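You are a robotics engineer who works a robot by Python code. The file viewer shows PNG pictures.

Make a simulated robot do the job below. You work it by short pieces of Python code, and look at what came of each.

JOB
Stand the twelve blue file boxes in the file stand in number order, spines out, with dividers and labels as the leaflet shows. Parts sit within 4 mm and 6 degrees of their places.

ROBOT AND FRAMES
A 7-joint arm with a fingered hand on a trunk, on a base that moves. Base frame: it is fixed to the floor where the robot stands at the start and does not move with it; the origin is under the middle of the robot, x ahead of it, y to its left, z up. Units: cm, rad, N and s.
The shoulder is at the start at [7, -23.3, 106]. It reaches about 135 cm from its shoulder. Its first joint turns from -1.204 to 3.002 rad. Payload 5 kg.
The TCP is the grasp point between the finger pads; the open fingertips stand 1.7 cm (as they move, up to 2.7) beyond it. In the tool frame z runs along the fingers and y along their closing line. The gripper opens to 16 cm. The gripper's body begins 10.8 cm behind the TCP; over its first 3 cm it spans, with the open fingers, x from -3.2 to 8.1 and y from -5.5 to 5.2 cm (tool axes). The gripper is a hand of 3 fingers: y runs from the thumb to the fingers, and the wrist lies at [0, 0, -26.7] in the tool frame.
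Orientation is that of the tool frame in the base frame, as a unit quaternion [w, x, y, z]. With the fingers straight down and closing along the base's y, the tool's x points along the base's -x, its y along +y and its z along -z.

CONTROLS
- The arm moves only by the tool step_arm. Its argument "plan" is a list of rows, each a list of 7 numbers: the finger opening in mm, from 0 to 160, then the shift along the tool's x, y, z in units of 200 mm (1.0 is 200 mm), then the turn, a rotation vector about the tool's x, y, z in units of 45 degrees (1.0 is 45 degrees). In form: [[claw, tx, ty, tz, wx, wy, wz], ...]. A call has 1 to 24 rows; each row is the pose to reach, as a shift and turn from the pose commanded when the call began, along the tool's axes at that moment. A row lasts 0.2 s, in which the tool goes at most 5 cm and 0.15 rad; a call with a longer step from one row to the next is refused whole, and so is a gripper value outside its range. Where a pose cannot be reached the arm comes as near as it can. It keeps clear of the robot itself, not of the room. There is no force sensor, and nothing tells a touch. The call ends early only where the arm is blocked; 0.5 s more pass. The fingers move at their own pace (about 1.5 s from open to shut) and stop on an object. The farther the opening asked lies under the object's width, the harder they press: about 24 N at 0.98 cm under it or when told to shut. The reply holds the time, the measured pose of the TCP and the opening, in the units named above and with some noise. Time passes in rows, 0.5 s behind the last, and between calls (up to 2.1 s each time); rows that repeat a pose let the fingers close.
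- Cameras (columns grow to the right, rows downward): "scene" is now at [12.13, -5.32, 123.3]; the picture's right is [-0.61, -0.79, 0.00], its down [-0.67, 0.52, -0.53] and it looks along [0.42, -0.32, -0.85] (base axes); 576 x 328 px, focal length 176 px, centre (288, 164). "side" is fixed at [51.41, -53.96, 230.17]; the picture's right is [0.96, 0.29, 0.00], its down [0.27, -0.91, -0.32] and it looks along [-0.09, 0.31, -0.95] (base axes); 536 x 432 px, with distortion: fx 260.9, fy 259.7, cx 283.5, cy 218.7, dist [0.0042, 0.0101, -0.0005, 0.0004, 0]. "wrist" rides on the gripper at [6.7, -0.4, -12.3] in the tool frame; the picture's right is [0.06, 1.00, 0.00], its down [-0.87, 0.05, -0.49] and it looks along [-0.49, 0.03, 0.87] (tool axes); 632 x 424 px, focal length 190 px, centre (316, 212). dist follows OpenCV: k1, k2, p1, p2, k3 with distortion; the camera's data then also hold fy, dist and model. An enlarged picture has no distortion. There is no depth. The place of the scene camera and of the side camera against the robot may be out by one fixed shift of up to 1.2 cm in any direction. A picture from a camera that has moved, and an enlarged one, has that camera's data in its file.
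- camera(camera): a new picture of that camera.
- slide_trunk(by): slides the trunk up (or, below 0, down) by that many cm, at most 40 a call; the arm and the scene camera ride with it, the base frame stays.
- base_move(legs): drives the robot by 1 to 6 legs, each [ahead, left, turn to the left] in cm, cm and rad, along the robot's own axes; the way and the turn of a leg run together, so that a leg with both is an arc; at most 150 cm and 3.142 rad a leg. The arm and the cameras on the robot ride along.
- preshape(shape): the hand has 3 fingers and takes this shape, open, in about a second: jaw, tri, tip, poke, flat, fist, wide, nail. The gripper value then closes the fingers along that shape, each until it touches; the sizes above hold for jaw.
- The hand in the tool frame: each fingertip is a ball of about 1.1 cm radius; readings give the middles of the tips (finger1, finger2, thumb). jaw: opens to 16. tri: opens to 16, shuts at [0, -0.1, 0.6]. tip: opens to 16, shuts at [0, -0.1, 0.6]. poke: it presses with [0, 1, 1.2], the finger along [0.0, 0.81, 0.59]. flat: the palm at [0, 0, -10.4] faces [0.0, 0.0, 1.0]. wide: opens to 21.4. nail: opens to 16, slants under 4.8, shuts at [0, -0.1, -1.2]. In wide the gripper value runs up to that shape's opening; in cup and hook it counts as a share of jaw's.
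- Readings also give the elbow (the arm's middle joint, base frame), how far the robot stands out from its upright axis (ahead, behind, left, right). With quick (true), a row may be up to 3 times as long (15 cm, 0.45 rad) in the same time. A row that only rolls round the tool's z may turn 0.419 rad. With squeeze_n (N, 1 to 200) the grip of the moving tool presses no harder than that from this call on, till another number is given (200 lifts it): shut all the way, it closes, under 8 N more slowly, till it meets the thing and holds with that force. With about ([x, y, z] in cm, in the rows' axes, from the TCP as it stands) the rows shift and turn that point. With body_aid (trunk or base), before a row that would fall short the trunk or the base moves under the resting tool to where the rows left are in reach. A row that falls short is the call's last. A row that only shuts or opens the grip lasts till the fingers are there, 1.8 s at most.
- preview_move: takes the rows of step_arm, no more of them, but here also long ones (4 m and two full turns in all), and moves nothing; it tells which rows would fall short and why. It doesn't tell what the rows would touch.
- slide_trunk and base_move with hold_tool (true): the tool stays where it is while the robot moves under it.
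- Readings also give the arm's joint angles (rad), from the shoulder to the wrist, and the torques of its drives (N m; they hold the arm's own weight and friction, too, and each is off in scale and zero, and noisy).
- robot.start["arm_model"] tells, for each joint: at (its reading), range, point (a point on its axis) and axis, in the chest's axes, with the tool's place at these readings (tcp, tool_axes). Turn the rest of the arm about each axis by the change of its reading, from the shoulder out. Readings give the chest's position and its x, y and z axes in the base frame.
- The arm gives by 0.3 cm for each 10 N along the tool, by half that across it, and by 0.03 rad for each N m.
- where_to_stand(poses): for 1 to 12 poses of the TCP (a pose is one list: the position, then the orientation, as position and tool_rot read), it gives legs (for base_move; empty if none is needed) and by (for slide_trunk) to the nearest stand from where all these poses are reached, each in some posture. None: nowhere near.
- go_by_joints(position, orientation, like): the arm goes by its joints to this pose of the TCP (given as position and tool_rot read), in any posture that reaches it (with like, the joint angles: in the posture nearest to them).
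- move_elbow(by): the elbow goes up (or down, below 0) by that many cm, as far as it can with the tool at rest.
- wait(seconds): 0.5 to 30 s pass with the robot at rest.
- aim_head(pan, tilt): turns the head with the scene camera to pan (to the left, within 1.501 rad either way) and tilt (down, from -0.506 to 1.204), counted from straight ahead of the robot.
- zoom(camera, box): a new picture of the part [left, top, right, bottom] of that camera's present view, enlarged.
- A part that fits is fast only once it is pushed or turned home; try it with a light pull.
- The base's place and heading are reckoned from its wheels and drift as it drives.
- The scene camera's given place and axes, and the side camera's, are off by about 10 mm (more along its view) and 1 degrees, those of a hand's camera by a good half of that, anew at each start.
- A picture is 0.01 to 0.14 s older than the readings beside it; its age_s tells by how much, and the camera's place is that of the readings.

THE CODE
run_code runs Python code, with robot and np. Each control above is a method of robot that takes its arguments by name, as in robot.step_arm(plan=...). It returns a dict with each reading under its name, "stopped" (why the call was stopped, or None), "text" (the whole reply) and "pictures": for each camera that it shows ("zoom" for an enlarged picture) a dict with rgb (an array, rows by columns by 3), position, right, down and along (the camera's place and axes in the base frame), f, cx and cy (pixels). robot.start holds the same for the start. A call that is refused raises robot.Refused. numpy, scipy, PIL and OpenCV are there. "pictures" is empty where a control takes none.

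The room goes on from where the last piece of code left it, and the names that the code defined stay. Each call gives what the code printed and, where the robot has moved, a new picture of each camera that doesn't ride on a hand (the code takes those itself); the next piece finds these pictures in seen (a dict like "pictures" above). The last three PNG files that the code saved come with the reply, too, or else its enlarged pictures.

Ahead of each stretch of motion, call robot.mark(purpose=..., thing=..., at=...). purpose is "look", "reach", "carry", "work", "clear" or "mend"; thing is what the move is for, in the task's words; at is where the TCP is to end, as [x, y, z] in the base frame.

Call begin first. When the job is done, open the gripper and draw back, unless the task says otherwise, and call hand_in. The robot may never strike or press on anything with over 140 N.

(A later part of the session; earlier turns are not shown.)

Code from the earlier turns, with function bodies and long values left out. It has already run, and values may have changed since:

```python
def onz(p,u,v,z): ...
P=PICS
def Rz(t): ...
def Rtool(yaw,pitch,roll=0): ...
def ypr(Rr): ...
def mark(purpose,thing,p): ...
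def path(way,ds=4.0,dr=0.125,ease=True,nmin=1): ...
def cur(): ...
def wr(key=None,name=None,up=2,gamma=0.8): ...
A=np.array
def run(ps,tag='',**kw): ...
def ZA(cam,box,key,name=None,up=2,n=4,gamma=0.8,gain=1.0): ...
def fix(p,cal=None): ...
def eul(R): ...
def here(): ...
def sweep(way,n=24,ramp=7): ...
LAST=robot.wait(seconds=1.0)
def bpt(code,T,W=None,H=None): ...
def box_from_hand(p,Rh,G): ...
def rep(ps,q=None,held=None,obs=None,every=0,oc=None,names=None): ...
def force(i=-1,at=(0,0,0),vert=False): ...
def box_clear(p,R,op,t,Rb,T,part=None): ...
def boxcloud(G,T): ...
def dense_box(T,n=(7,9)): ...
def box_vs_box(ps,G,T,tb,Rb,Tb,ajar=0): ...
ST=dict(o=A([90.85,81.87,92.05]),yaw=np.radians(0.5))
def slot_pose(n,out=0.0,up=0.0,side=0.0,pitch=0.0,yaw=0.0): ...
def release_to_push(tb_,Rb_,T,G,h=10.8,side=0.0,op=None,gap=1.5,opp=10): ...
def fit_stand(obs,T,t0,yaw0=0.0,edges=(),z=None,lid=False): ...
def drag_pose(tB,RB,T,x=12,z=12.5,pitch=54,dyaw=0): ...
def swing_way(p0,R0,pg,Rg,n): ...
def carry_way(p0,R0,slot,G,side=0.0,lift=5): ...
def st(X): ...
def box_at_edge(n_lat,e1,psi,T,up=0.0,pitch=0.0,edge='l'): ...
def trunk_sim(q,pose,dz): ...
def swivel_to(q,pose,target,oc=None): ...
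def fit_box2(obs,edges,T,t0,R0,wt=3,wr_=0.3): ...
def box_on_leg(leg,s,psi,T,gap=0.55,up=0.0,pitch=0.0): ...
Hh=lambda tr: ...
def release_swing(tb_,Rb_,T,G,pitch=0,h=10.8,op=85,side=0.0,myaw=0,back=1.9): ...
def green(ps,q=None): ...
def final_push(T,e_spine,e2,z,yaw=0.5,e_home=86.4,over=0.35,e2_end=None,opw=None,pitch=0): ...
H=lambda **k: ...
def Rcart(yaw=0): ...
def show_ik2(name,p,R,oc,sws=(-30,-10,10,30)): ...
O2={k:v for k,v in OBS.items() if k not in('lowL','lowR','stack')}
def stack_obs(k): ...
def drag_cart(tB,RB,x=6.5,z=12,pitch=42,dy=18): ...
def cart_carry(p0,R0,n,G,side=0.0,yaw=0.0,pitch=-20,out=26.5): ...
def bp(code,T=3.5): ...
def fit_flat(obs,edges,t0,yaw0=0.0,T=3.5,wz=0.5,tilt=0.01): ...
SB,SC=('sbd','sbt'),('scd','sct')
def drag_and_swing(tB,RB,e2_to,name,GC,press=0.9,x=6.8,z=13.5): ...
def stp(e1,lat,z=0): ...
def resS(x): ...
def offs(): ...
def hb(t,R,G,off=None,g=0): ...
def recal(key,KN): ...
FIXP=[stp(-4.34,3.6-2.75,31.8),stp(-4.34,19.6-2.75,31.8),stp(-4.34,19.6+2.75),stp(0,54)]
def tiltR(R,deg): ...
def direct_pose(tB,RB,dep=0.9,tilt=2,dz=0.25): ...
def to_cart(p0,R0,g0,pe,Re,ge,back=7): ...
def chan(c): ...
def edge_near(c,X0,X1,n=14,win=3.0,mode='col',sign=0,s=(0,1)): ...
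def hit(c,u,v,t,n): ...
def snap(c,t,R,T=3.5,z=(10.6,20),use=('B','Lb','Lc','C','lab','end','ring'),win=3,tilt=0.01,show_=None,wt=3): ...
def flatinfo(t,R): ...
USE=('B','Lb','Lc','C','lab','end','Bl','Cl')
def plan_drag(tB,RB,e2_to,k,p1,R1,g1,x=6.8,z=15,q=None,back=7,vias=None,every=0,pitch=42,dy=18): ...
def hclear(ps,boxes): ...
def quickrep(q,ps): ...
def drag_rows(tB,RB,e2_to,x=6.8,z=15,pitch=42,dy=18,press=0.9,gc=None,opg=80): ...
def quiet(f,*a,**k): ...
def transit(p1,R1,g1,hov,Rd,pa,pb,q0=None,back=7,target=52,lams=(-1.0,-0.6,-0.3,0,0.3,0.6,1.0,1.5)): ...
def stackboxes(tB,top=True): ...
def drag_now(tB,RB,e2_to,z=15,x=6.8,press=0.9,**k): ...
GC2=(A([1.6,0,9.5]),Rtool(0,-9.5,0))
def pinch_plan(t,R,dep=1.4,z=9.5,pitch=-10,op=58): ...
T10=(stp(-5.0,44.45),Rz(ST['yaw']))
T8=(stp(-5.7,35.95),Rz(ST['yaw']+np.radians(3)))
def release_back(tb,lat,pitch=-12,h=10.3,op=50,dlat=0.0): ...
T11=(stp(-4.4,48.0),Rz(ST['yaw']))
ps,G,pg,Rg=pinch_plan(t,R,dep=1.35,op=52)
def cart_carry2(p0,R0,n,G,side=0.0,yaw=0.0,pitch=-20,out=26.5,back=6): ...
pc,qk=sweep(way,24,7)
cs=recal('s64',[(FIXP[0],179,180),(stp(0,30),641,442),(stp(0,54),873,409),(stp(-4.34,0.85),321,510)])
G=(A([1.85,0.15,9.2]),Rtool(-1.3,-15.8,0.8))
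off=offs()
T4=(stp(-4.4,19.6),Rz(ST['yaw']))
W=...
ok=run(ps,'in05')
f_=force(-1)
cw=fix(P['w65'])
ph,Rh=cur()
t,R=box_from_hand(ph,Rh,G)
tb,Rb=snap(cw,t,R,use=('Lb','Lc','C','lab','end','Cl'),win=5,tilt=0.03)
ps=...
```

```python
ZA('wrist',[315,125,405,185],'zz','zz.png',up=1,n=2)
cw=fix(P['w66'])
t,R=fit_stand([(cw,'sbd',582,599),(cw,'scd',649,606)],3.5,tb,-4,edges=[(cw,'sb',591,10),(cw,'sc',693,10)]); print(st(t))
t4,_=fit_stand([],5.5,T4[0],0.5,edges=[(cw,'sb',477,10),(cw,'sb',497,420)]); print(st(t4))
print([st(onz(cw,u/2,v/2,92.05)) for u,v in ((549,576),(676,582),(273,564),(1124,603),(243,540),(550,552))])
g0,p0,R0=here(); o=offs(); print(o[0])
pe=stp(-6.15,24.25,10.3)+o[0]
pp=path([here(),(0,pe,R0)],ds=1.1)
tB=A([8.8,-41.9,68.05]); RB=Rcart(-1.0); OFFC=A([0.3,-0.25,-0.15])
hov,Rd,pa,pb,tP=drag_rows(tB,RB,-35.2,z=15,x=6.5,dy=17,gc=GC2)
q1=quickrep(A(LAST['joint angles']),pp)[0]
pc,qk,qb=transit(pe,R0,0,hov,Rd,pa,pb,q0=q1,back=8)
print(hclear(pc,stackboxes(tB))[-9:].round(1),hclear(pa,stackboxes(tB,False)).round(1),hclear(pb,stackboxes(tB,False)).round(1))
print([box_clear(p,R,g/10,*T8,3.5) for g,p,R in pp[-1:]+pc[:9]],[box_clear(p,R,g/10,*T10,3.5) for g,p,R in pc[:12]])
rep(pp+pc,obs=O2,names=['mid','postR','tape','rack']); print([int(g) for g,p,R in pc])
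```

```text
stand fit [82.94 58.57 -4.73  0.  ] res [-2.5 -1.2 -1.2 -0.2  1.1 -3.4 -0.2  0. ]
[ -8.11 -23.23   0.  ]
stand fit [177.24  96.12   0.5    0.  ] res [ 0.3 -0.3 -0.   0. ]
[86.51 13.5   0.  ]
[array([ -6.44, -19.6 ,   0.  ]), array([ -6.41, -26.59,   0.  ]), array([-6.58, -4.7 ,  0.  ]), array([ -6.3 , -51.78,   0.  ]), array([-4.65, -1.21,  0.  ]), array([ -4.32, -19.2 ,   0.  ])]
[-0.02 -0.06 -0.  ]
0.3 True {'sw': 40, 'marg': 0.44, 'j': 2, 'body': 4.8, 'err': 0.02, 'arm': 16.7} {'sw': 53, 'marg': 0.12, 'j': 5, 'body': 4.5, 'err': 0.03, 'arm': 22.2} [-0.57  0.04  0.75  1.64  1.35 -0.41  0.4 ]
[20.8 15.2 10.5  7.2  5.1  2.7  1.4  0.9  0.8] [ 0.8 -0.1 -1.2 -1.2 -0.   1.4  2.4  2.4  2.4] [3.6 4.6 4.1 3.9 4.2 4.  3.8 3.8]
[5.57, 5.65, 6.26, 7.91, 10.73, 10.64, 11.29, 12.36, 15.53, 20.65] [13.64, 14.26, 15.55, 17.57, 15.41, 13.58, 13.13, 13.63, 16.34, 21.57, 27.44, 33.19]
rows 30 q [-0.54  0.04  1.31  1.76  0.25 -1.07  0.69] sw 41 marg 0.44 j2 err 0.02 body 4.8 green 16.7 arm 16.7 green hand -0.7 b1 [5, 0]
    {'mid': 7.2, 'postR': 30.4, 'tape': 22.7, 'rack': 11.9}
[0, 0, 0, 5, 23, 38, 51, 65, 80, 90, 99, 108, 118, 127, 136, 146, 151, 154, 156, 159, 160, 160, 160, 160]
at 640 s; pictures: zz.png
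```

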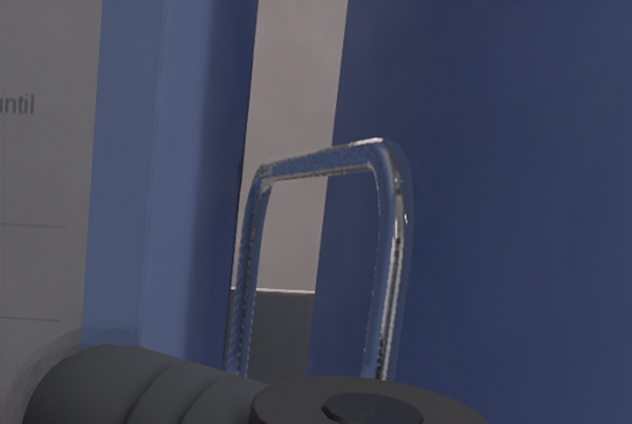

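```python
c61,c63,c54,c62=[fix(P[k]) for k in ('w61','w63','w54','w62')]
for c,pts in ((c61,((346,0),(340,200),(334,360))),(c54,((300,0),(290,300))),(c63,((25,0),(120,330),(236,668))),(c62,((160,0),(215,250),(262,440)))):
    print([onz(c,u/2,v/2,55.8).round(1) for u,v in pts])
O2['cart']=([6,-67,0],[72.5,-36.3,55.9])
for pitch in (46,50,54):
    hov,Rd,pa,pb,tP=drag_rows(tB,RB,-35.2,z=15,x=6.3,dy=17,gc=GC2,pitch=pitch)
    print(pitch,hclear(pa,stackboxes(tB,False)).round(1),hclear(pb,stackboxes(tB,False)).round(1),[box_clear(p,R,g/10,tP+OFFC,RB,3.5) for g,p,R in pb])
```

```text
[array([ 32.9, -35.5,  55.8]), array([ 26. , -35.6,  55.8]), array([ 18.9, -35.8,  55.8])]
[array([ 33. , -36.1,  55.8]), array([ 20.5, -36.2,  55.8])]
[array([ 27.7, -37. ,  55.8]), array([ 19.9, -36.5,  55.8]), array([  6.6, -36.4,  55.8])]
[array([ 28.7, -36.3,  55.8]), array([ 21.6, -36. ,  55.8]), array([ 14.2, -36. ,  55.8])]
46 [1.9 1.4 0.1 0.5 1.6 2.4 2.4 2.4 2.4] [3.5 5.2 5.8 5.4 5.3 4.8 4.2 3.9 3.8] [0.14, 1.8, 2.49, 2.93, 3.12, 3.1, 2.88, 2.6, 2.45]
50 [2.7 2.5 1.3 1.7 2.4 2.4 2.4 2.4 2.4] [3.6 5.2 5.9 6.1 5.8 5.1 4.5 4.  3.9] [0.22, 1.86, 2.53, 2.95, 3.12, 3.09, 2.86, 2.59, 2.45]
54 [3.4 3.4 2.4 2.4 2.4 2.4 2.4 2.4 2.4] [3.5 5.1 5.7 6.2 6.4 6.  5.2 4.5 4.1 3.9] [0.15, 1.77, 2.38, 2.81, 3.04, 3.11, 3.02, 2.8, 2.57, 2.44]
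at 640 s; pictures: none, as the robot has not moved
```

```python
O2['cart']=([6,-67,0],[72.5,-35.9,55.9])
hov,Rd,pa,pb,tP=drag_rows(tB,RB,-35.2,z=15,x=6.3,dy=17,gc=GC2,pitch=50)
pc,qk,qb=transit(pe,R0,0,hov,Rd,pa,pb,q0=q1,back=8,target=48)
print(hclear(pc,stackboxes(tB))[-9:].round(1),hclear(pa,stackboxes(tB,False)).round(1),hclear(pb,stackboxes(tB,False)).round(1))
print(min(box_clear(p,R,g/10,*T8,3.5) for g,p,R in pp[-1:]+pc[:9]))
rep(pp+pc,obs=O2,names=['mid','postR','tape','rack'])
```

```text
-0.3 True {'sw': 23, 'marg': 0.3, 'j': 5, 'body': 4.3, 'err': 0.03, 'arm': 15.4} {'sw': 49, 'marg': 0.16, 'j': 5, 'body': 3.9, 'err': 0.04, 'arm': 25.4} [-0.54  0.02  0.8   1.65  1.3  -0.39  0.38]
[20.4 15.1 10.6  7.4  5.5  3.8  2.6  2.1  2. ] [2.7 2.4 1.2 1.5 2.4 2.4 2.4 2.4 2.4] [3.6 5.2 5.9 5.9 5.5 5.1 4.5 4.  3.9]
5.57
rows 30 q [-0.33  0.04  1.55  1.78  0.13 -1.22  0.47] sw 24 marg 0.30 j5 err 0.03 body 4.3 green 15.4 arm 15.4 green hand -0.7 b1 [5, 0]
    {'mid': 7.2, 'postR': 30.4, 'tape': 22.4, 'rack': 13.0}
at 640 s; pictures: none, as the robot has not moved
```

```python
mark('work','file box 05',pe)
if run(pp,'push05'):
    print(force(-1)); wr('w67'); wr('w67','w67.png')
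    mark('reach','file box 07',hov)
    run(pc,'to07',quick=qk)
    wr('w68'); wr('w68','w68.png'); print(here()[1],offs()[0])
    ZA('scene',[145,85,285,185],'s68','s68.png')
    cw=fix(P['w68']); t,R=snap(cw,tB-A([0,0,0.2]),RB,use=('Lb','Lc','lab','end'),z=(10.6,22),win=6); print(flatinfo(t,R))
```

```text
push05 t 642.0 stop None room [ 84.88  57.57 102.52] ypr [  1.13 -12.36   0.19] open 0.03 q [ 0.41  0.16  0.22  1.5   0.48 -0.12  1.46] el [13. 37. 83.] zc 131.94
   model [ 0.41  0.17  0.22  1.49  0.48 -0.13  1.47]
(array([-7.5, -0.6,  0.5]), array([2.7, 0.8, 0.8]), array([ 1.9,  1.3,  0.5, -2.3,  0. , -0.6,  0.1]))
to07 t 647.8 stop None room [ 21.65 -41.42  67.8 ] ypr [-74.39  49.76 -89.95] open 15.98 q [-0.31  0.04  1.55  1.8   0.19 -1.22  0.41] el [-20.  11.  79.] zc 131.94
   model [-0.33  0.04  1.55  1.78  0.14 -1.22  0.47]
[ 21.96 -41.64  67.51] [ 0.31 -0.22 -0.29]
snap [  7.78 -41.98  66.74] n 15 med 0.12 bad 3
(array([ 17.24, -42.78,  66.67]), array([-4.8,  0.4,  0. ]))
at 648 s; pictures: scene, side, w67.png, w68.png, s68.png
```

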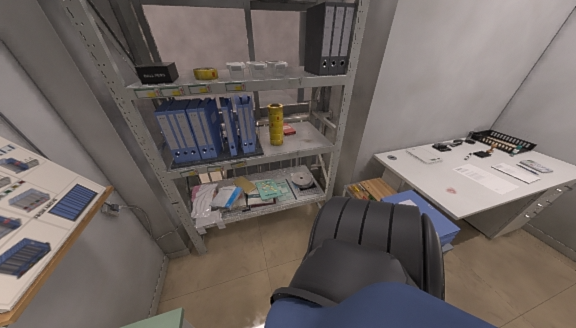

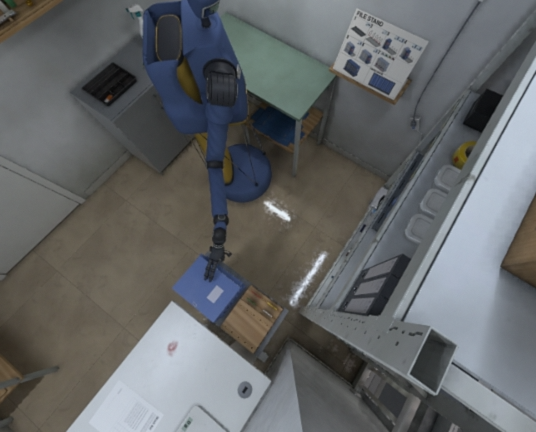

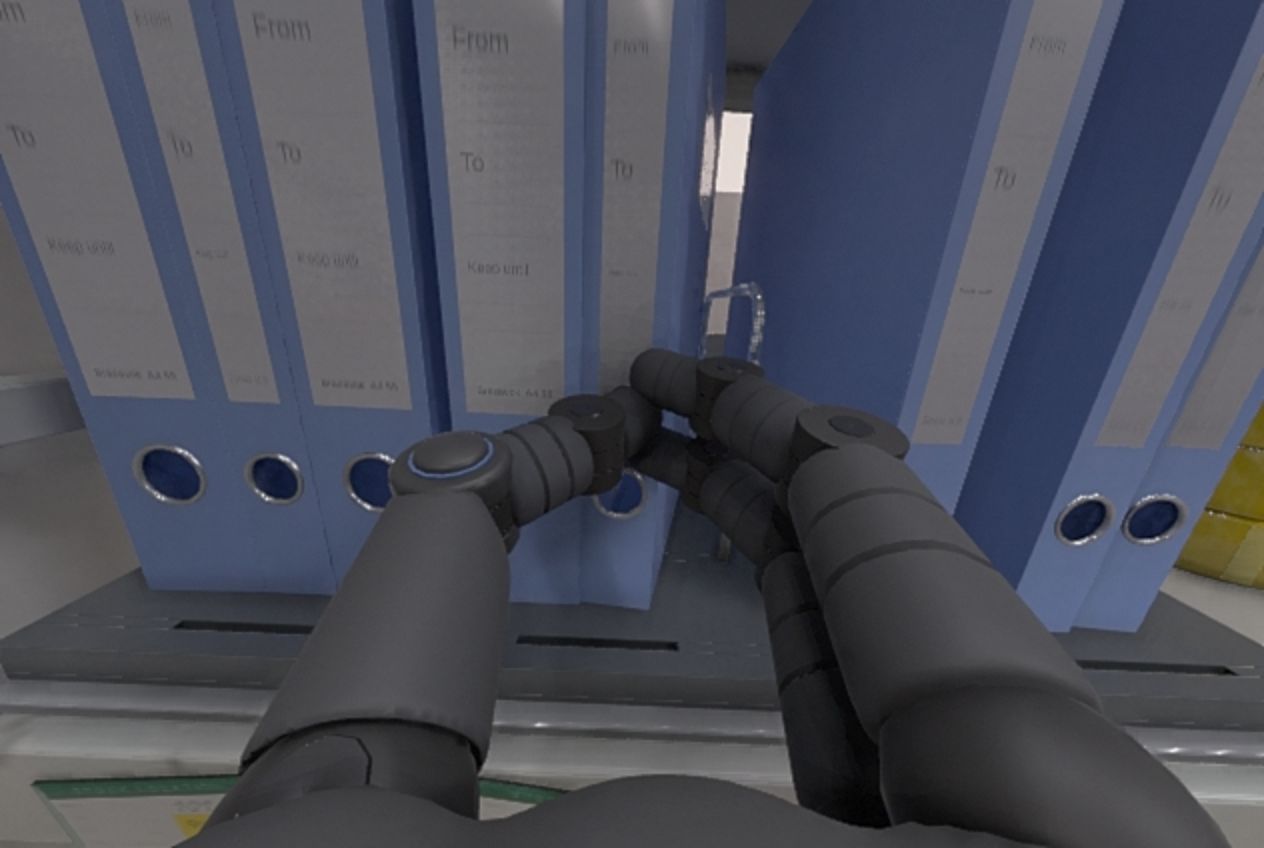

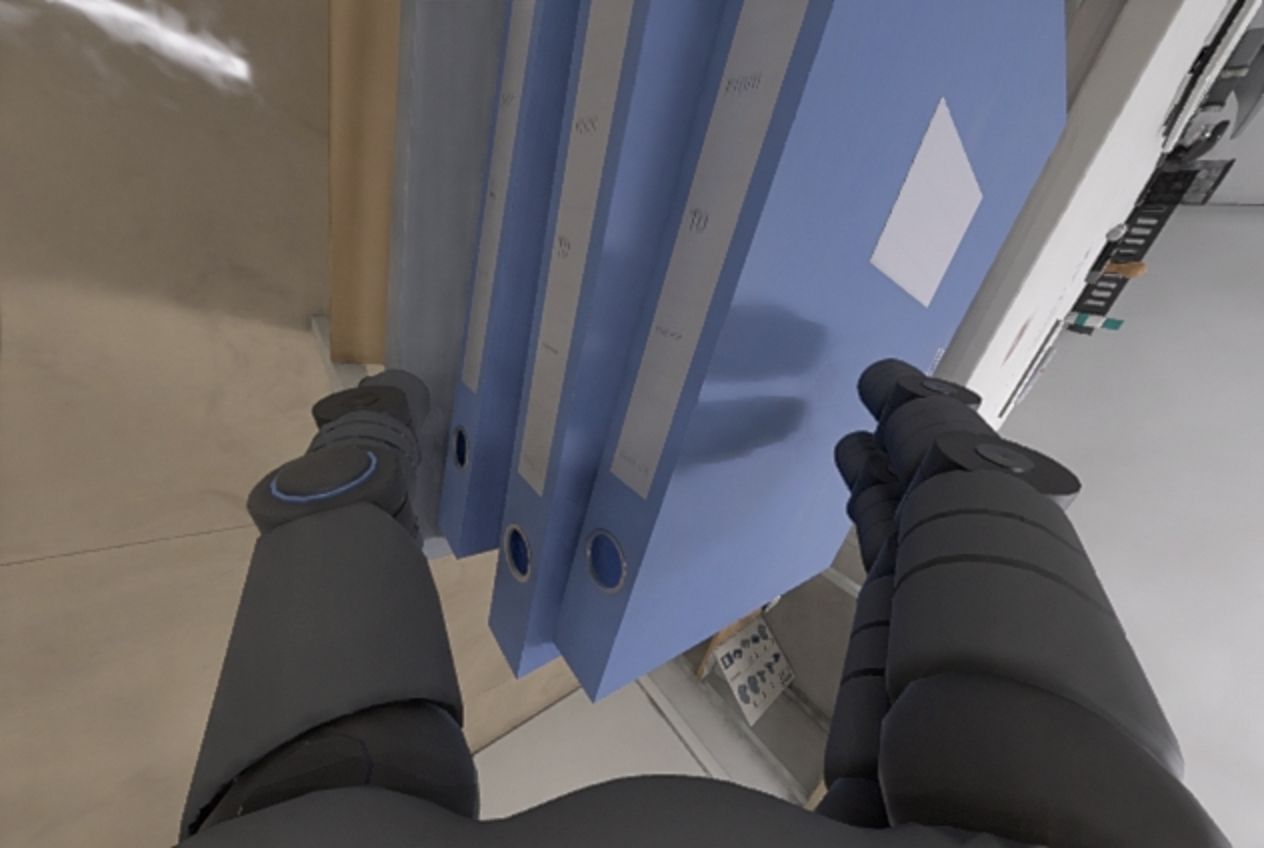

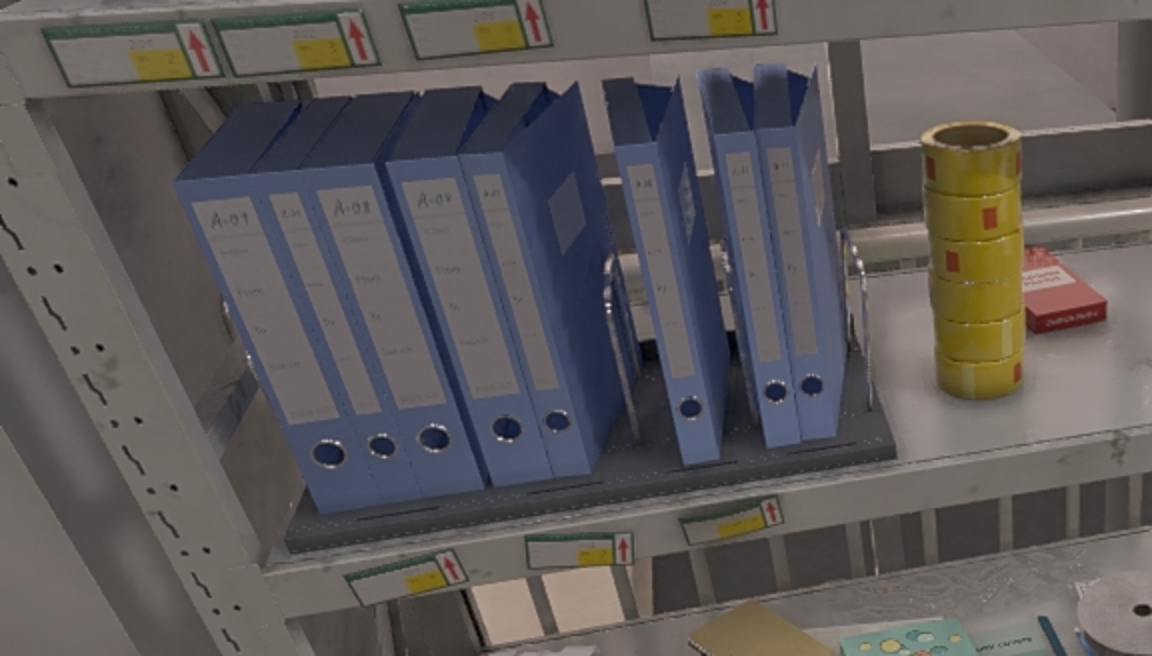

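```python
t,R=fit_flat([(cw,'scd',595,704),(cw,'sbd',555,643),(cw,'ring',607,561),(cw,'lab',628,485),(cw,'ocd',831,567)],[(cw,SC,835,0)],A([8.8,-41.9,68.0]),-1,wz=0.3)
t,R=snap(cw,t,R,use=('Lb','Lc','lab','end'),z=(10.6,22)); print(flatinfo(t,R))
c67=fix(P['w67']); print([st(onz(c67,u/2,v/2,92.05)) for u,v in ((518,639),(677,646),(580,603),(648,609),(724,560))])
OFFC=offs()[0]
tB=A([t[0],t[1],68.0]); RB=Rcart(-1)
pa,pb,tP=drag_now(tB,RB,-35.2,z=15,x=6.3,dy=17,gc=GC2,pitch=50)
```

```text
flat [  8.94 -41.32  68.08] yaw 0.3 tilt [-3.  -0.2] res 3.6
snap [  8.75 -41.41  67.77] n 24 med 0.18 bad 0
(array([ 18.24, -41.38,  67.85]), array([ 0.1, -0.5,  1.4]))
[array([ -6.44, -19.43,   0.  ]), array([ -6.4 , -26.47,   0.  ]), array([ -4.13, -21.85,   0.  ]), array([ -4.31, -25.25,   0.  ]), array([ -0.09, -29.99,   0.  ])]
{'sw': 44, 'marg': 0.21, 'j': 5, 'body': 3.8, 'err': 0.03, 'arm': 25.4} 9 9
[2.8 2.3 1.2 1.7 2.3 2.3 2.3 2.3 2.3] [3.4 5.1 5.7 5.9 5.5 5.3 4.6 4.2 4.1] [0.22, 1.86, 2.53, 2.95, 3.12, 3.09, 2.86, 2.59, 2.45]
at 648 s; pictures: none, as the robot has not moved
```

```python
mark('work','file box 07',pa[-1][1])
if run(pa+pb,'drag07'):
    wr('w69'); wr('w69','w69.png'); print(here()[1],offs()[0],tP)
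    cw=fix(P['w69']); t,R=snap(cw,tP+A([0,0.3,0]),RB,use=USE,win=6,show_='o69.png'); print(flatinfo(t,R))
```

```text
drag07 t 651.9 stop None room [ 17.72 -33.5   68.18] ypr [-81.1    3.96 -90.32] open 8.76 q [-0.52 -0.02  0.84  1.67  1.27 -0.36  0.35] el [-29.   8.  82.] zc 131.93
   model [-0.5  -0.02  0.85  1.66  1.26 -0.35  0.35]
[ 18.03 -33.66  67.91] [ 0.3  -0.15 -0.27] [  8.75 -35.03  68.  ]
snap [  8.67 -34.74  68.22] n 55 med 0.34 bad 8
(array([ 18.17, -34.6 ,  68.17]), array([ 0.8,  0.3, -0.1]))
at 652 s; pictures: scene, side, w69.png, o69.png
```

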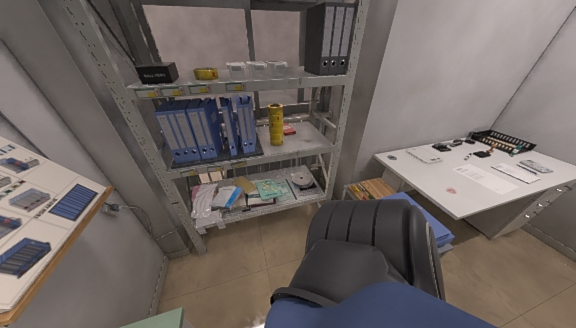

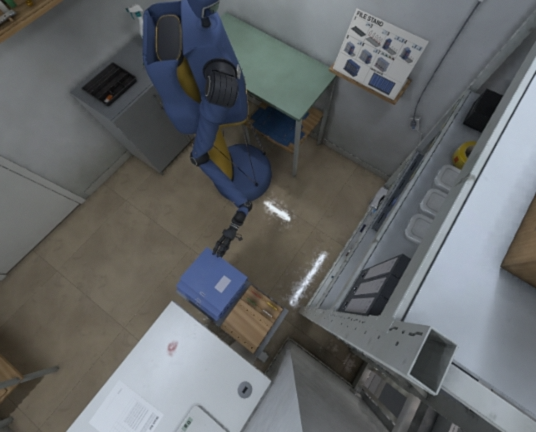

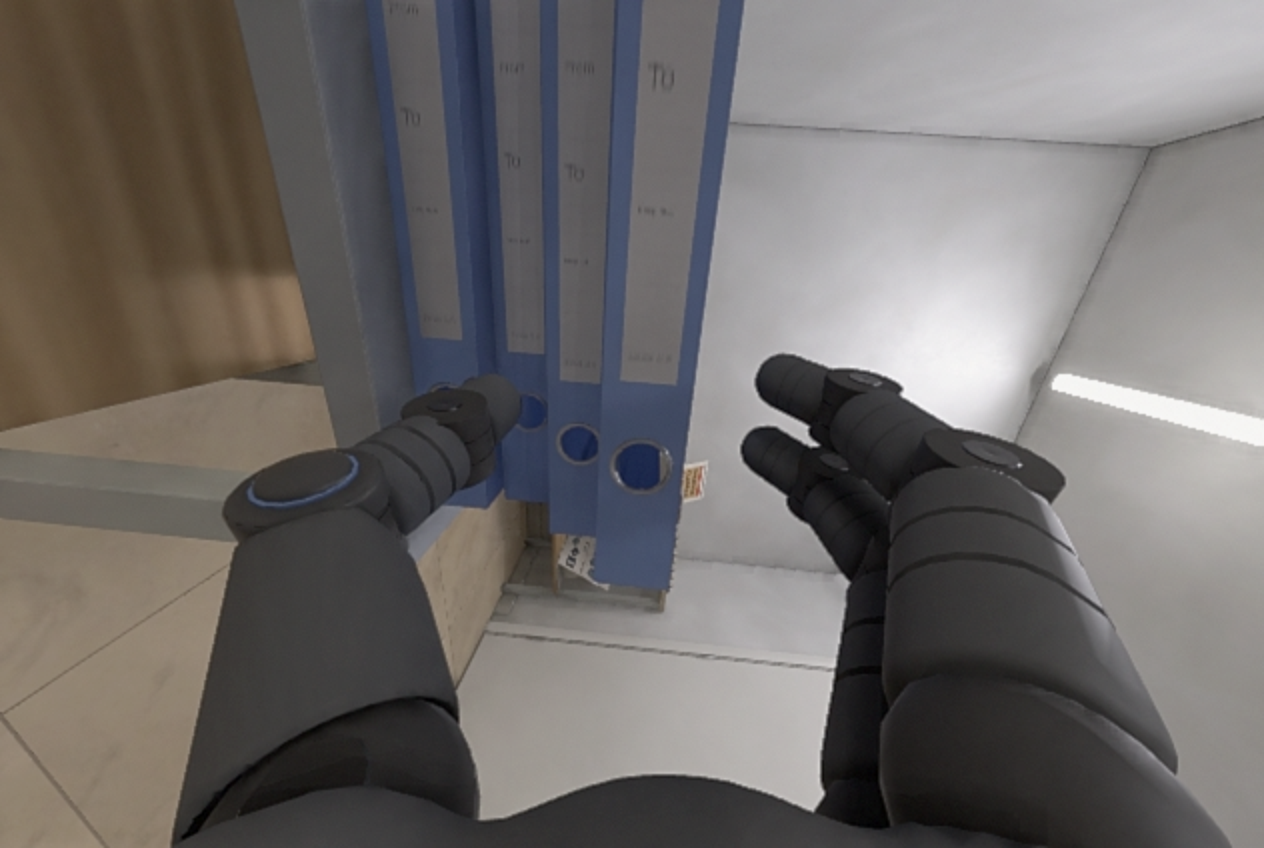

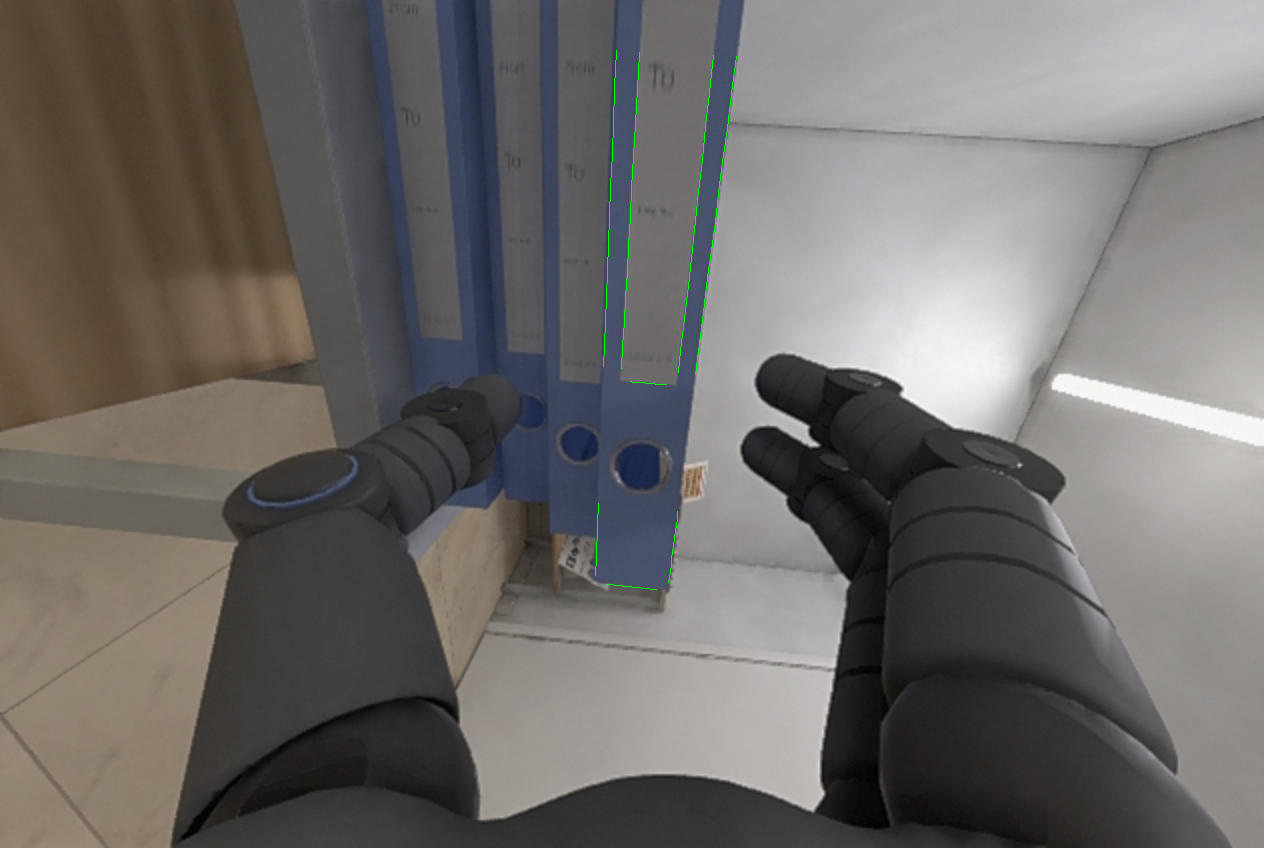

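```python
t12,R12=snap(cw,A([7.15,-40.1,64.6]),Rcart(3),use=('B','Lb','lab','end'),win=5,wt=0.5); print(flatinfo(t12,R12))
tA,RA=fit_flat([(cw,'lab',527,353),(cw,'sbd',506,499)],[(cw,SB,477,0),(cw,SB,497,350)],A([8,-42.3,61.1]),0,wz=0.1)
tA,RA=snap(cw,tA,RA,use=('Lb','lab','end'),wt=0.5); print(flatinfo(tA,RA))
tZ,RZ_=fit_flat([(cw,'lab',442,339),(cw,'scd',486,508)],[(cw,SB,367,0),(cw,SC,455,0)],A([8,-39.5,57.6]),0,wz=0.1)
tZ,RZ_=snap(cw,tZ,RZ_,use=('Lb','Lc','lab','end')); print(flatinfo(tZ,RZ_))
ps,G,pg,Rg=pinch_plan(t,R,dep=1.35,op=54)
print('thumb',[box_clear(pg,Rg,5.4,t_,R_,3.5) for t_,R_ in ((t12,R12),(tA,RA))])
O2['b1']=([86.2,56.3,92],[110.5,81.7,124])
q1=quickrep(A(LAST['joint angles']),ps)[0]
way=cart_carry2(ps[-1][1],ps[-1][2],7,G,side=1.0,out=28,back=4); pc,qk=sweep(way,24,7)
q2=rep(pc,q=q1,held=boxcloud(G,3.5),obs=O2,names=['b10','b8','b1','up','mid','postR','tape','cart'],every=4)
```

```text
snap [  7.36 -39.95  64.6 ] n 24 med 0.2 bad 1
(array([ 16.81, -39.04,  64.7 ]), array([ 5.5, -0.6,  0.1]))
flat [  8.05 -42.02  61.04] yaw 1.5 tilt [-0.  -0.1] res 0.8
snap [  8.02 -42.09  60.9 ] n 16 med 0.14 bad 0
(array([ 17.51, -41.84,  60.92]), array([ 1.5, -0.1, -0. ]))
flat [  8.92 -39.4   57.45] yaw 0.3 tilt [ 0.1 -0.3] res 2.3
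snap [  8.86 -39.68  57.23] n 24 med 0.19 bad 1
(array([ 18.36, -39.43,  57.38]), array([ 1.5, -0.9,  0.4]))
{'sw': 47, 'marg': 0.21, 'j': 5, 'body': 4.2, 'err': 0.0, 'arm': 23.1} [ 18.19 -35.95  68.17] [-79.2   0.  -90. ]
thumb [1.29, 4.46]
sweep: max step 6.3 0.164
rows 24 q [-0.04  0.09  0.09  1.95  0.62  0.19  1.42] sw 6 marg 0.22 j5 err 0.01 body 4.1 green 16.5 arm 16.5 green hand 3.7 b8 [23, 34]
    {'b10': 6.9, 'b8': 3.7, 'b1': 6.3, 'up': 9.6, 'mid': 9.3, 'postR': 14.6, 'tape': 16.9, 'cart': 7.7}
    [ 19. -36.  68.] [-79.  -0. -90.] [-0.51  0.    0.86  1.59  1.23 -0.27  0.42] [-28.   7.  82.] 46
    [ 24. -31.  74.] [-71.  -8. -84.] [-0.52  0.    0.81  1.67  1.21 -0.11  0.48] [-28.   7.  82.] 45
    [ 39. -15.  83.] [-50. -18. -63.] [-0.48  0.06  0.65  1.81  1.08  0.09  0.73] [-25.   6.  81.] 38
    [49.  5. 91.] [-30. -30. -42.] [-0.39  0.12  0.47  1.87  0.95  0.31  1.02] [-19.   8.  79.] 29
    [ 52.  29. 100.] [-13. -29. -18.] [-0.27  0.11  0.26  2.06  0.77  0.2   1.19] [-15.  13.  77.] 16
    [ 56.  47. 103.] [ -1. -30.  -2.] [-0.08  0.09  0.11  1.98  0.64  0.19  1.39] [-8. 22. 76.] 7
at 652 s; pictures: none, as the robot has not moved
```

```python
def pinch_and_carry(name,ps,pg,G,pc,qk,k):
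    mark('reach',name,pg); run(ps,'pinch')
    wr(f'w{k}'); wr(f'w{k}',f'w{k}.png'); cw=fix(P[f'w{k}']); ph,Rh=cur()
    t,R=snap(cw,*box_from_hand(ph,Rh,G),use=USE,win=5); G=((ph-t)@R,R.T@Rh); print(G[0],ypr(G[1]))
    if not(G[0][0]>1.05 and 3.0<LAST['opening']<3.45): print('NOT CARRIED'); return G,None,None
    mark('carry',name,pc[-1][1]); run(pc,'carry',quick=qk); k+=1
    wr(f'w{k}'); wr(f'w{k}',f'w{k}.png'); print(here()[1],ypr(here()[2]))
    ZA('scene',[145,85,285,185],f's{k}',f's{k}.png')
    cw=fix(P[f'w{k}']); ph,Rh=cur(); t,R=box_from_hand(ph,Rh,(G[0]-A([0,0,0.2]),Rtool(-1,-14,1)))
    tb,Rb=snap(cw,t,R,use=USE,win=5,tilt=0.05); print((ph-tb)@Rb, ypr(Rb.T@Rh)); return G,tb,Rb
G,tb,Rb=pinch_and_carry('file box 07',ps,pg,G,pc,qk,70)
```

```text
pinch t 654.4 stop None room [ 18.15 -35.89  68.1 ] ypr [-79.22  -0.08 -89.91] open 3.25 q [-0.52 -0.    0.86  1.6   1.23 -0.27  0.42] el [-28.   7.  82.] zc 131.88
   model [-0.51  0.01  0.86  1.58  1.23 -0.28  0.42]
snap [  8.67 -34.55  68.27] n 54 med 0.28 bad 1
[1.49 0.11 9.45] [-0.16 -9.86  0.42]
carry t 660.3 stop None room [ 56.8   50.55 103.32] ypr [  0.45 -29.78  -0.13] open 3.19 q [-0.04  0.05  0.13  1.97  0.57  0.19  1.4 ] el [-8. 25. 76.] zc 131.94
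   model [-0.04  0.09  0.09  1.95  0.62  0.19  1.42]
[ 56.8   50.32 103.44] [  0.5 -30.    0. ]
snap [57.88 50.21 93.81] n 54 med 0.46 bad 18
[1.49 0.18 9.46] [ -0.42 -14.4    0.83]
at 660 s; pictures: scene, side, w70.png, w71.png, s71.png
```

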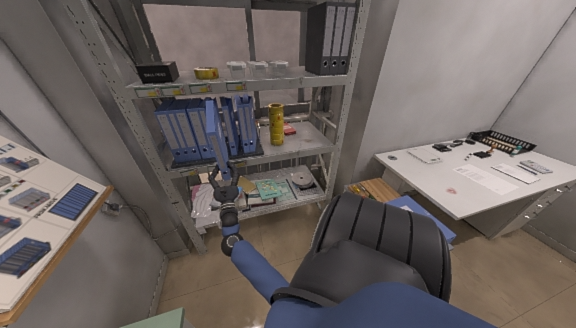

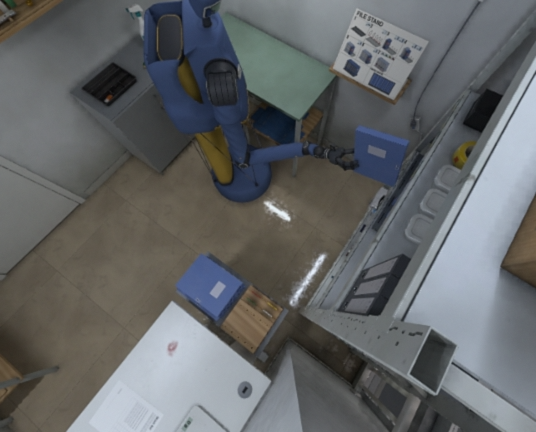

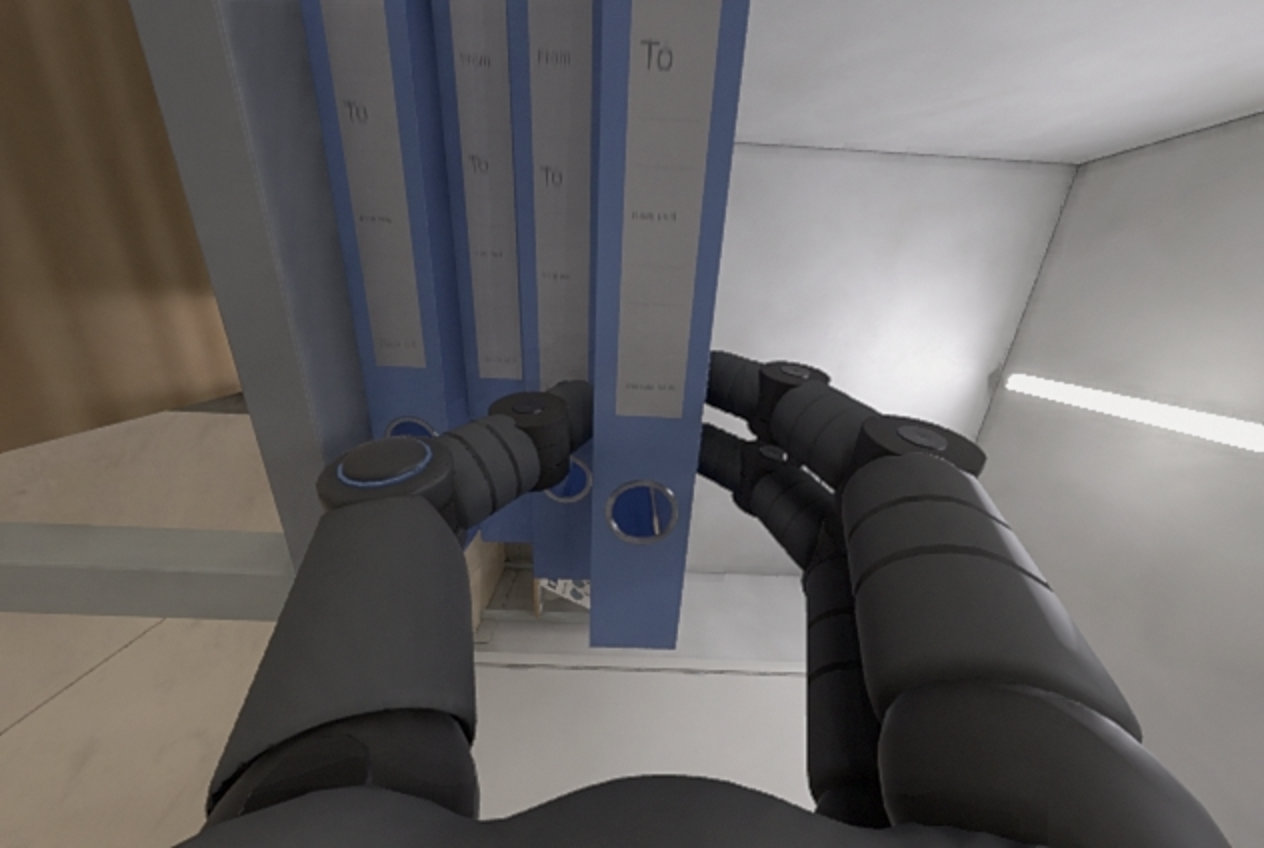

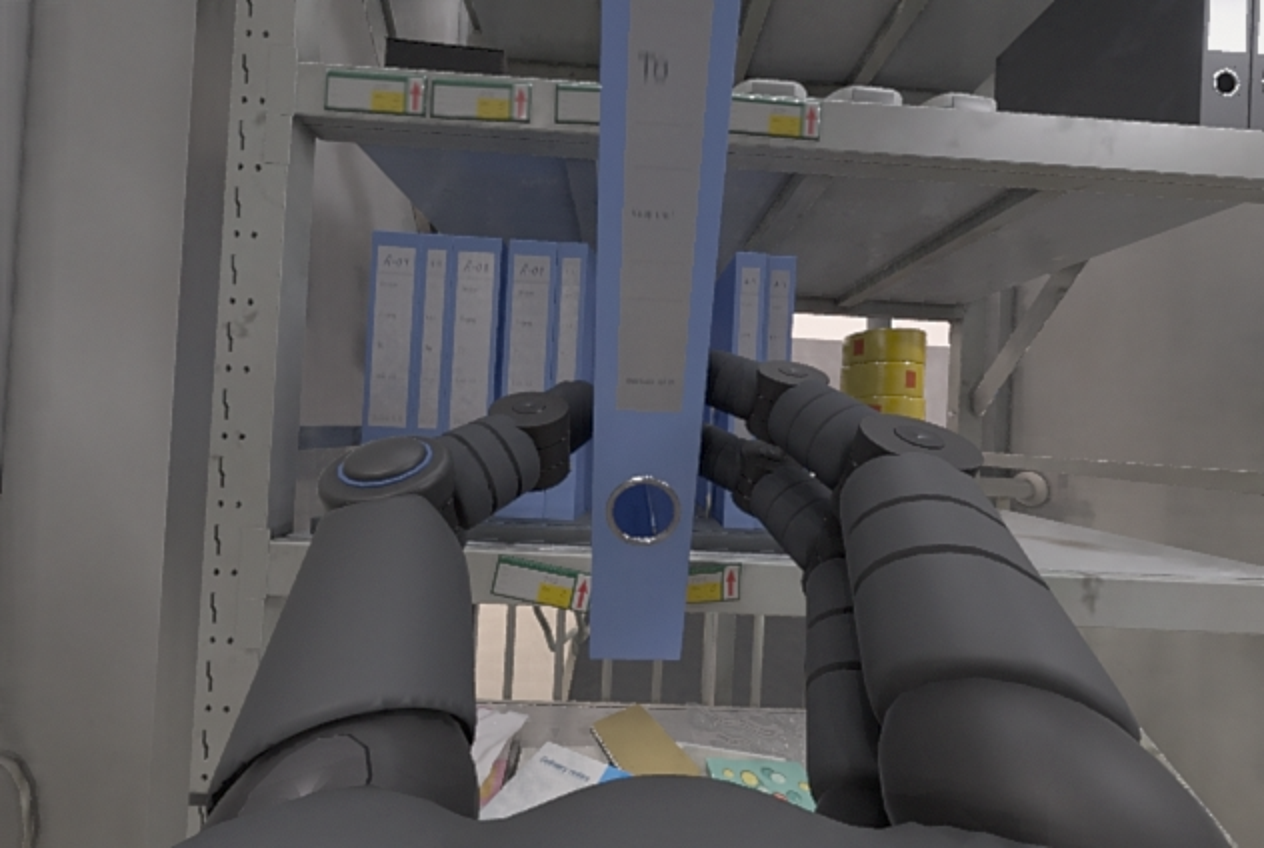

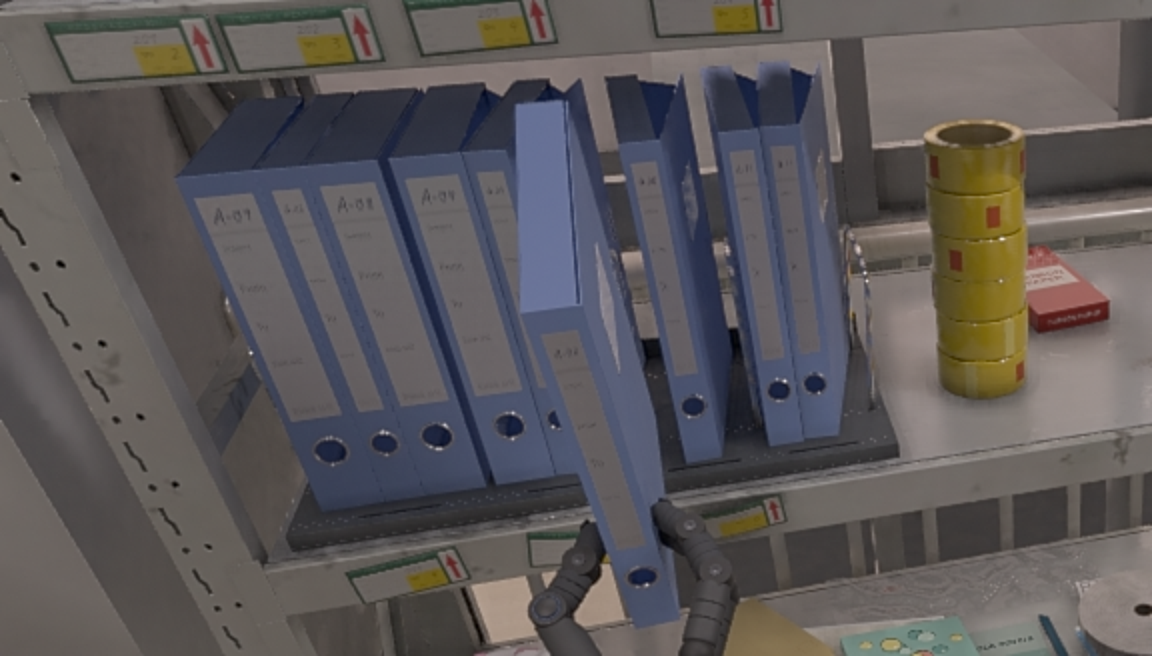

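```python
cw=fix(P['w71']); ph,Rh=cur()
cs=recal('s71',[(FIXP[0],179,180),(stp(0,54),873,409),(stp(-4.34,0.85),321,510)])
tb,Rb=fit_box2([(cw,'scd',680,660),(cw,'sbd',591,659),(cs,'sbd',636,629),(cs,'scd',679,621),(cs,'sbt',521,314),(cs,'sct',583,305),(cs,'obt',516,104)],[(cw,SC,740,0),(cw,SB,602,0),(cw,SB,594,330),(cw,SC,712,310)],3.5,tb,Rb,wt=0.3,wr_=0.1)
print((ph-tb)@Rb, ypr(Rb.T@Rh), st(tb+Rb@bpt('obt',3.5)),st(tb+Rb@bpt('obd',3.5)))
print('08',st(fit_stand([(cs,'sbd',686,463),(cs,'scd',723,458),(cs,'sbt',618,144),(cs,'sct',658,140),(cs,'obt',606,77)],3.5,T8[0],0.5)[0]))
print('11',st(fit_stand([(cs,'sbd',805,439),(cs,'scd',840,435),(cs,'sbt',759,127),(cs,'sct',799,124),(cs,'obt',758,63)],3.5,T11[0],0.5)[0]))
print('05',st(fit_stand([(cs,'sbd',555,475),(cs,'sbt',461,152),(cs,'obt',516,81)],3.5,stp(-4.3,23.6),0.5)[0]))
ZA('scene',[204,132,224,145],'zz','zz.png',up=1)
c66=fix(P['w66']); c65=fix(P['w65']); c67=fix(P['w67'])
for c,obs,ed in ((c65,[],[('sb',988,10),('sb',905,400),('sc',1083,10),('sc',977,430)]),(c67,[],[('sb',1007,10),('sb',899,440),('sc',1120,10),('sc',955,500)])):
    print([st(hit(c,u,v,stp(-5.7,0),Rz(ST['yaw'])[:,0])) for k,u,v in ed])
print([st(hit(c67,u,v,stp(0,0),Rz(ST['yaw'])[:,0])) for u,v in ((724,558),(755,360),(760,310))], [st(hit(c67,u,v,stp(18.2,0),Rz(ST['yaw'])[:,0])) for u,v in ((755,90),(733,280))])
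```

```text
recal 1.5
fit [57.36 50.24 94.23] st [-33.76 -31.34   2.18] [  1.59 -14.43  -1.19] res 2.6
[1.73 0.14 8.94] [ -1.36 -15.33   0.81] [-18.48 -28.63  38.92] [-10.55 -29.14   8.13]
stand fit [86.   46.03  3.61  0.  ] res [-0.8 -0.6 -2.4 -1.8 -0.   1.7  2.5  1.5  0.2  0.9  0.9  0. ]
08 [ -5.16 -35.8    0.  ]
stand fit [87.43 33.97 -3.95  0.  ] res [-1.  -1.7 -2.2 -1.3  1.4  1.8  1.4  2.4 -0.1  0.9 -1.3  0. ]
11 [ -3.84 -47.86   0.  ]
stand fit [87.07 58.56 -5.59  0.  ] res [-0.5 -0.9  0.5  1.5 -0.1 -0.2 -1.8  0. ]
05 [ -3.99 -23.28   0.  ]
[array([ -5.7 , -33.99,  22.36]), array([ -5.7 , -34.04,  10.01]), array([ -5.7 , -37.05,  22.57]), array([ -5.7 , -37.25,   8.93])]
[array([ -5.7 , -34.03,  23.02]), array([ -5.7 , -34.31,   9.9 ]), array([ -5.7 , -37.26,  23.18]), array([ -5.7 , -37.24,   7.47])]
[array([ -0.  , -30.  ,   0.08]), array([ -0.  , -30.11,  12.03]), array([  0.  , -29.99,  14.49])] [array([ 18.2 , -32.7 ,  31.95]), array([ 18.2 , -32.82,  17.29])]
at 660 s; pictures: zz.png
```

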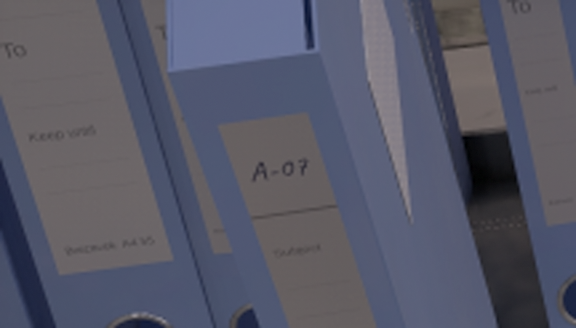

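```python
G=(A([1.6,0.15,9.15]),Rtool(-1.2,-15.6,0.8))
off=offs(); print(off[0],eul(off[1]))
def ce(e1,lat,up,pitch,psi=0,edge='l'): return hb(*box_at_edge(lat,e1,psi,3.5,up=up,pitch=pitch,edge=edge),G,off)
W=[here(),ce(-6.2,29.6,5.2,-13),ce(-3.8,29.95,4.0,-12.3),ce(-1.3,31.05,3.3,-12)]
ps=path(W,ds=1.6,dr=0.05)
T8=(stp(-5.7,35.88),Rz(ST['yaw']+np.radians(3.3)))
rep(ps,held=boxcloud(G,3.5),obs=O2,names=['d3','up','mid','tray','b1'])
print(box_vs_box([(g,p-off[0],off[1].T@R) for g,p,R in ps],G,3.5,*T8,3.5).round(2))
mark('carry','file box 07',ps[-1][1])
run(ps,'mouth07')
print(force(-1)); wr('w72'); wr('w72','w72.png')
ZA('scene',[145,85,285,185],'s72','s72.png'); ZA('scene',[205,128,245,148],'z72','z72.png')
```

```text
[ 0.   -0.22  0.12] [ 0.12 -0.22  0.11]
rows 8 q [0.06 0.1  0.2  1.77 0.55 0.2  1.51] sw 5 marg 0.46 j2 err 0.00 body 4.6 green 16.5 arm 16.5 green hand 0.0 b8 [4, 34]
    {'d3': 0.9, 'up': 5.1, 'mid': 3.5, 'tray': 2.2, 'b1': 4.4}
[4.14 2.88 1.68 0.98 0.7  0.23 0.   0.  ]
mouth07 t 662.2 stop None room [65.95 48.95 99.87] ypr [ -0.7  -28.05   0.99] open 3.19 q [0.06 0.1  0.2  1.78 0.55 0.2  1.5 ] el [-2. 27. 76.] zc 131.91
   model [0.06 0.1  0.2  1.77 0.55 0.2  1.51]
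(array([-2. , -0. , -3.1]), array([2.2, 0.8, 1. ]), array([ 2.8,  1.3,  0.5,  2. , -0. ,  0.4, -0.2]))
at 662 s; pictures: scene, side, w72.png, s72.png, z72.png
```

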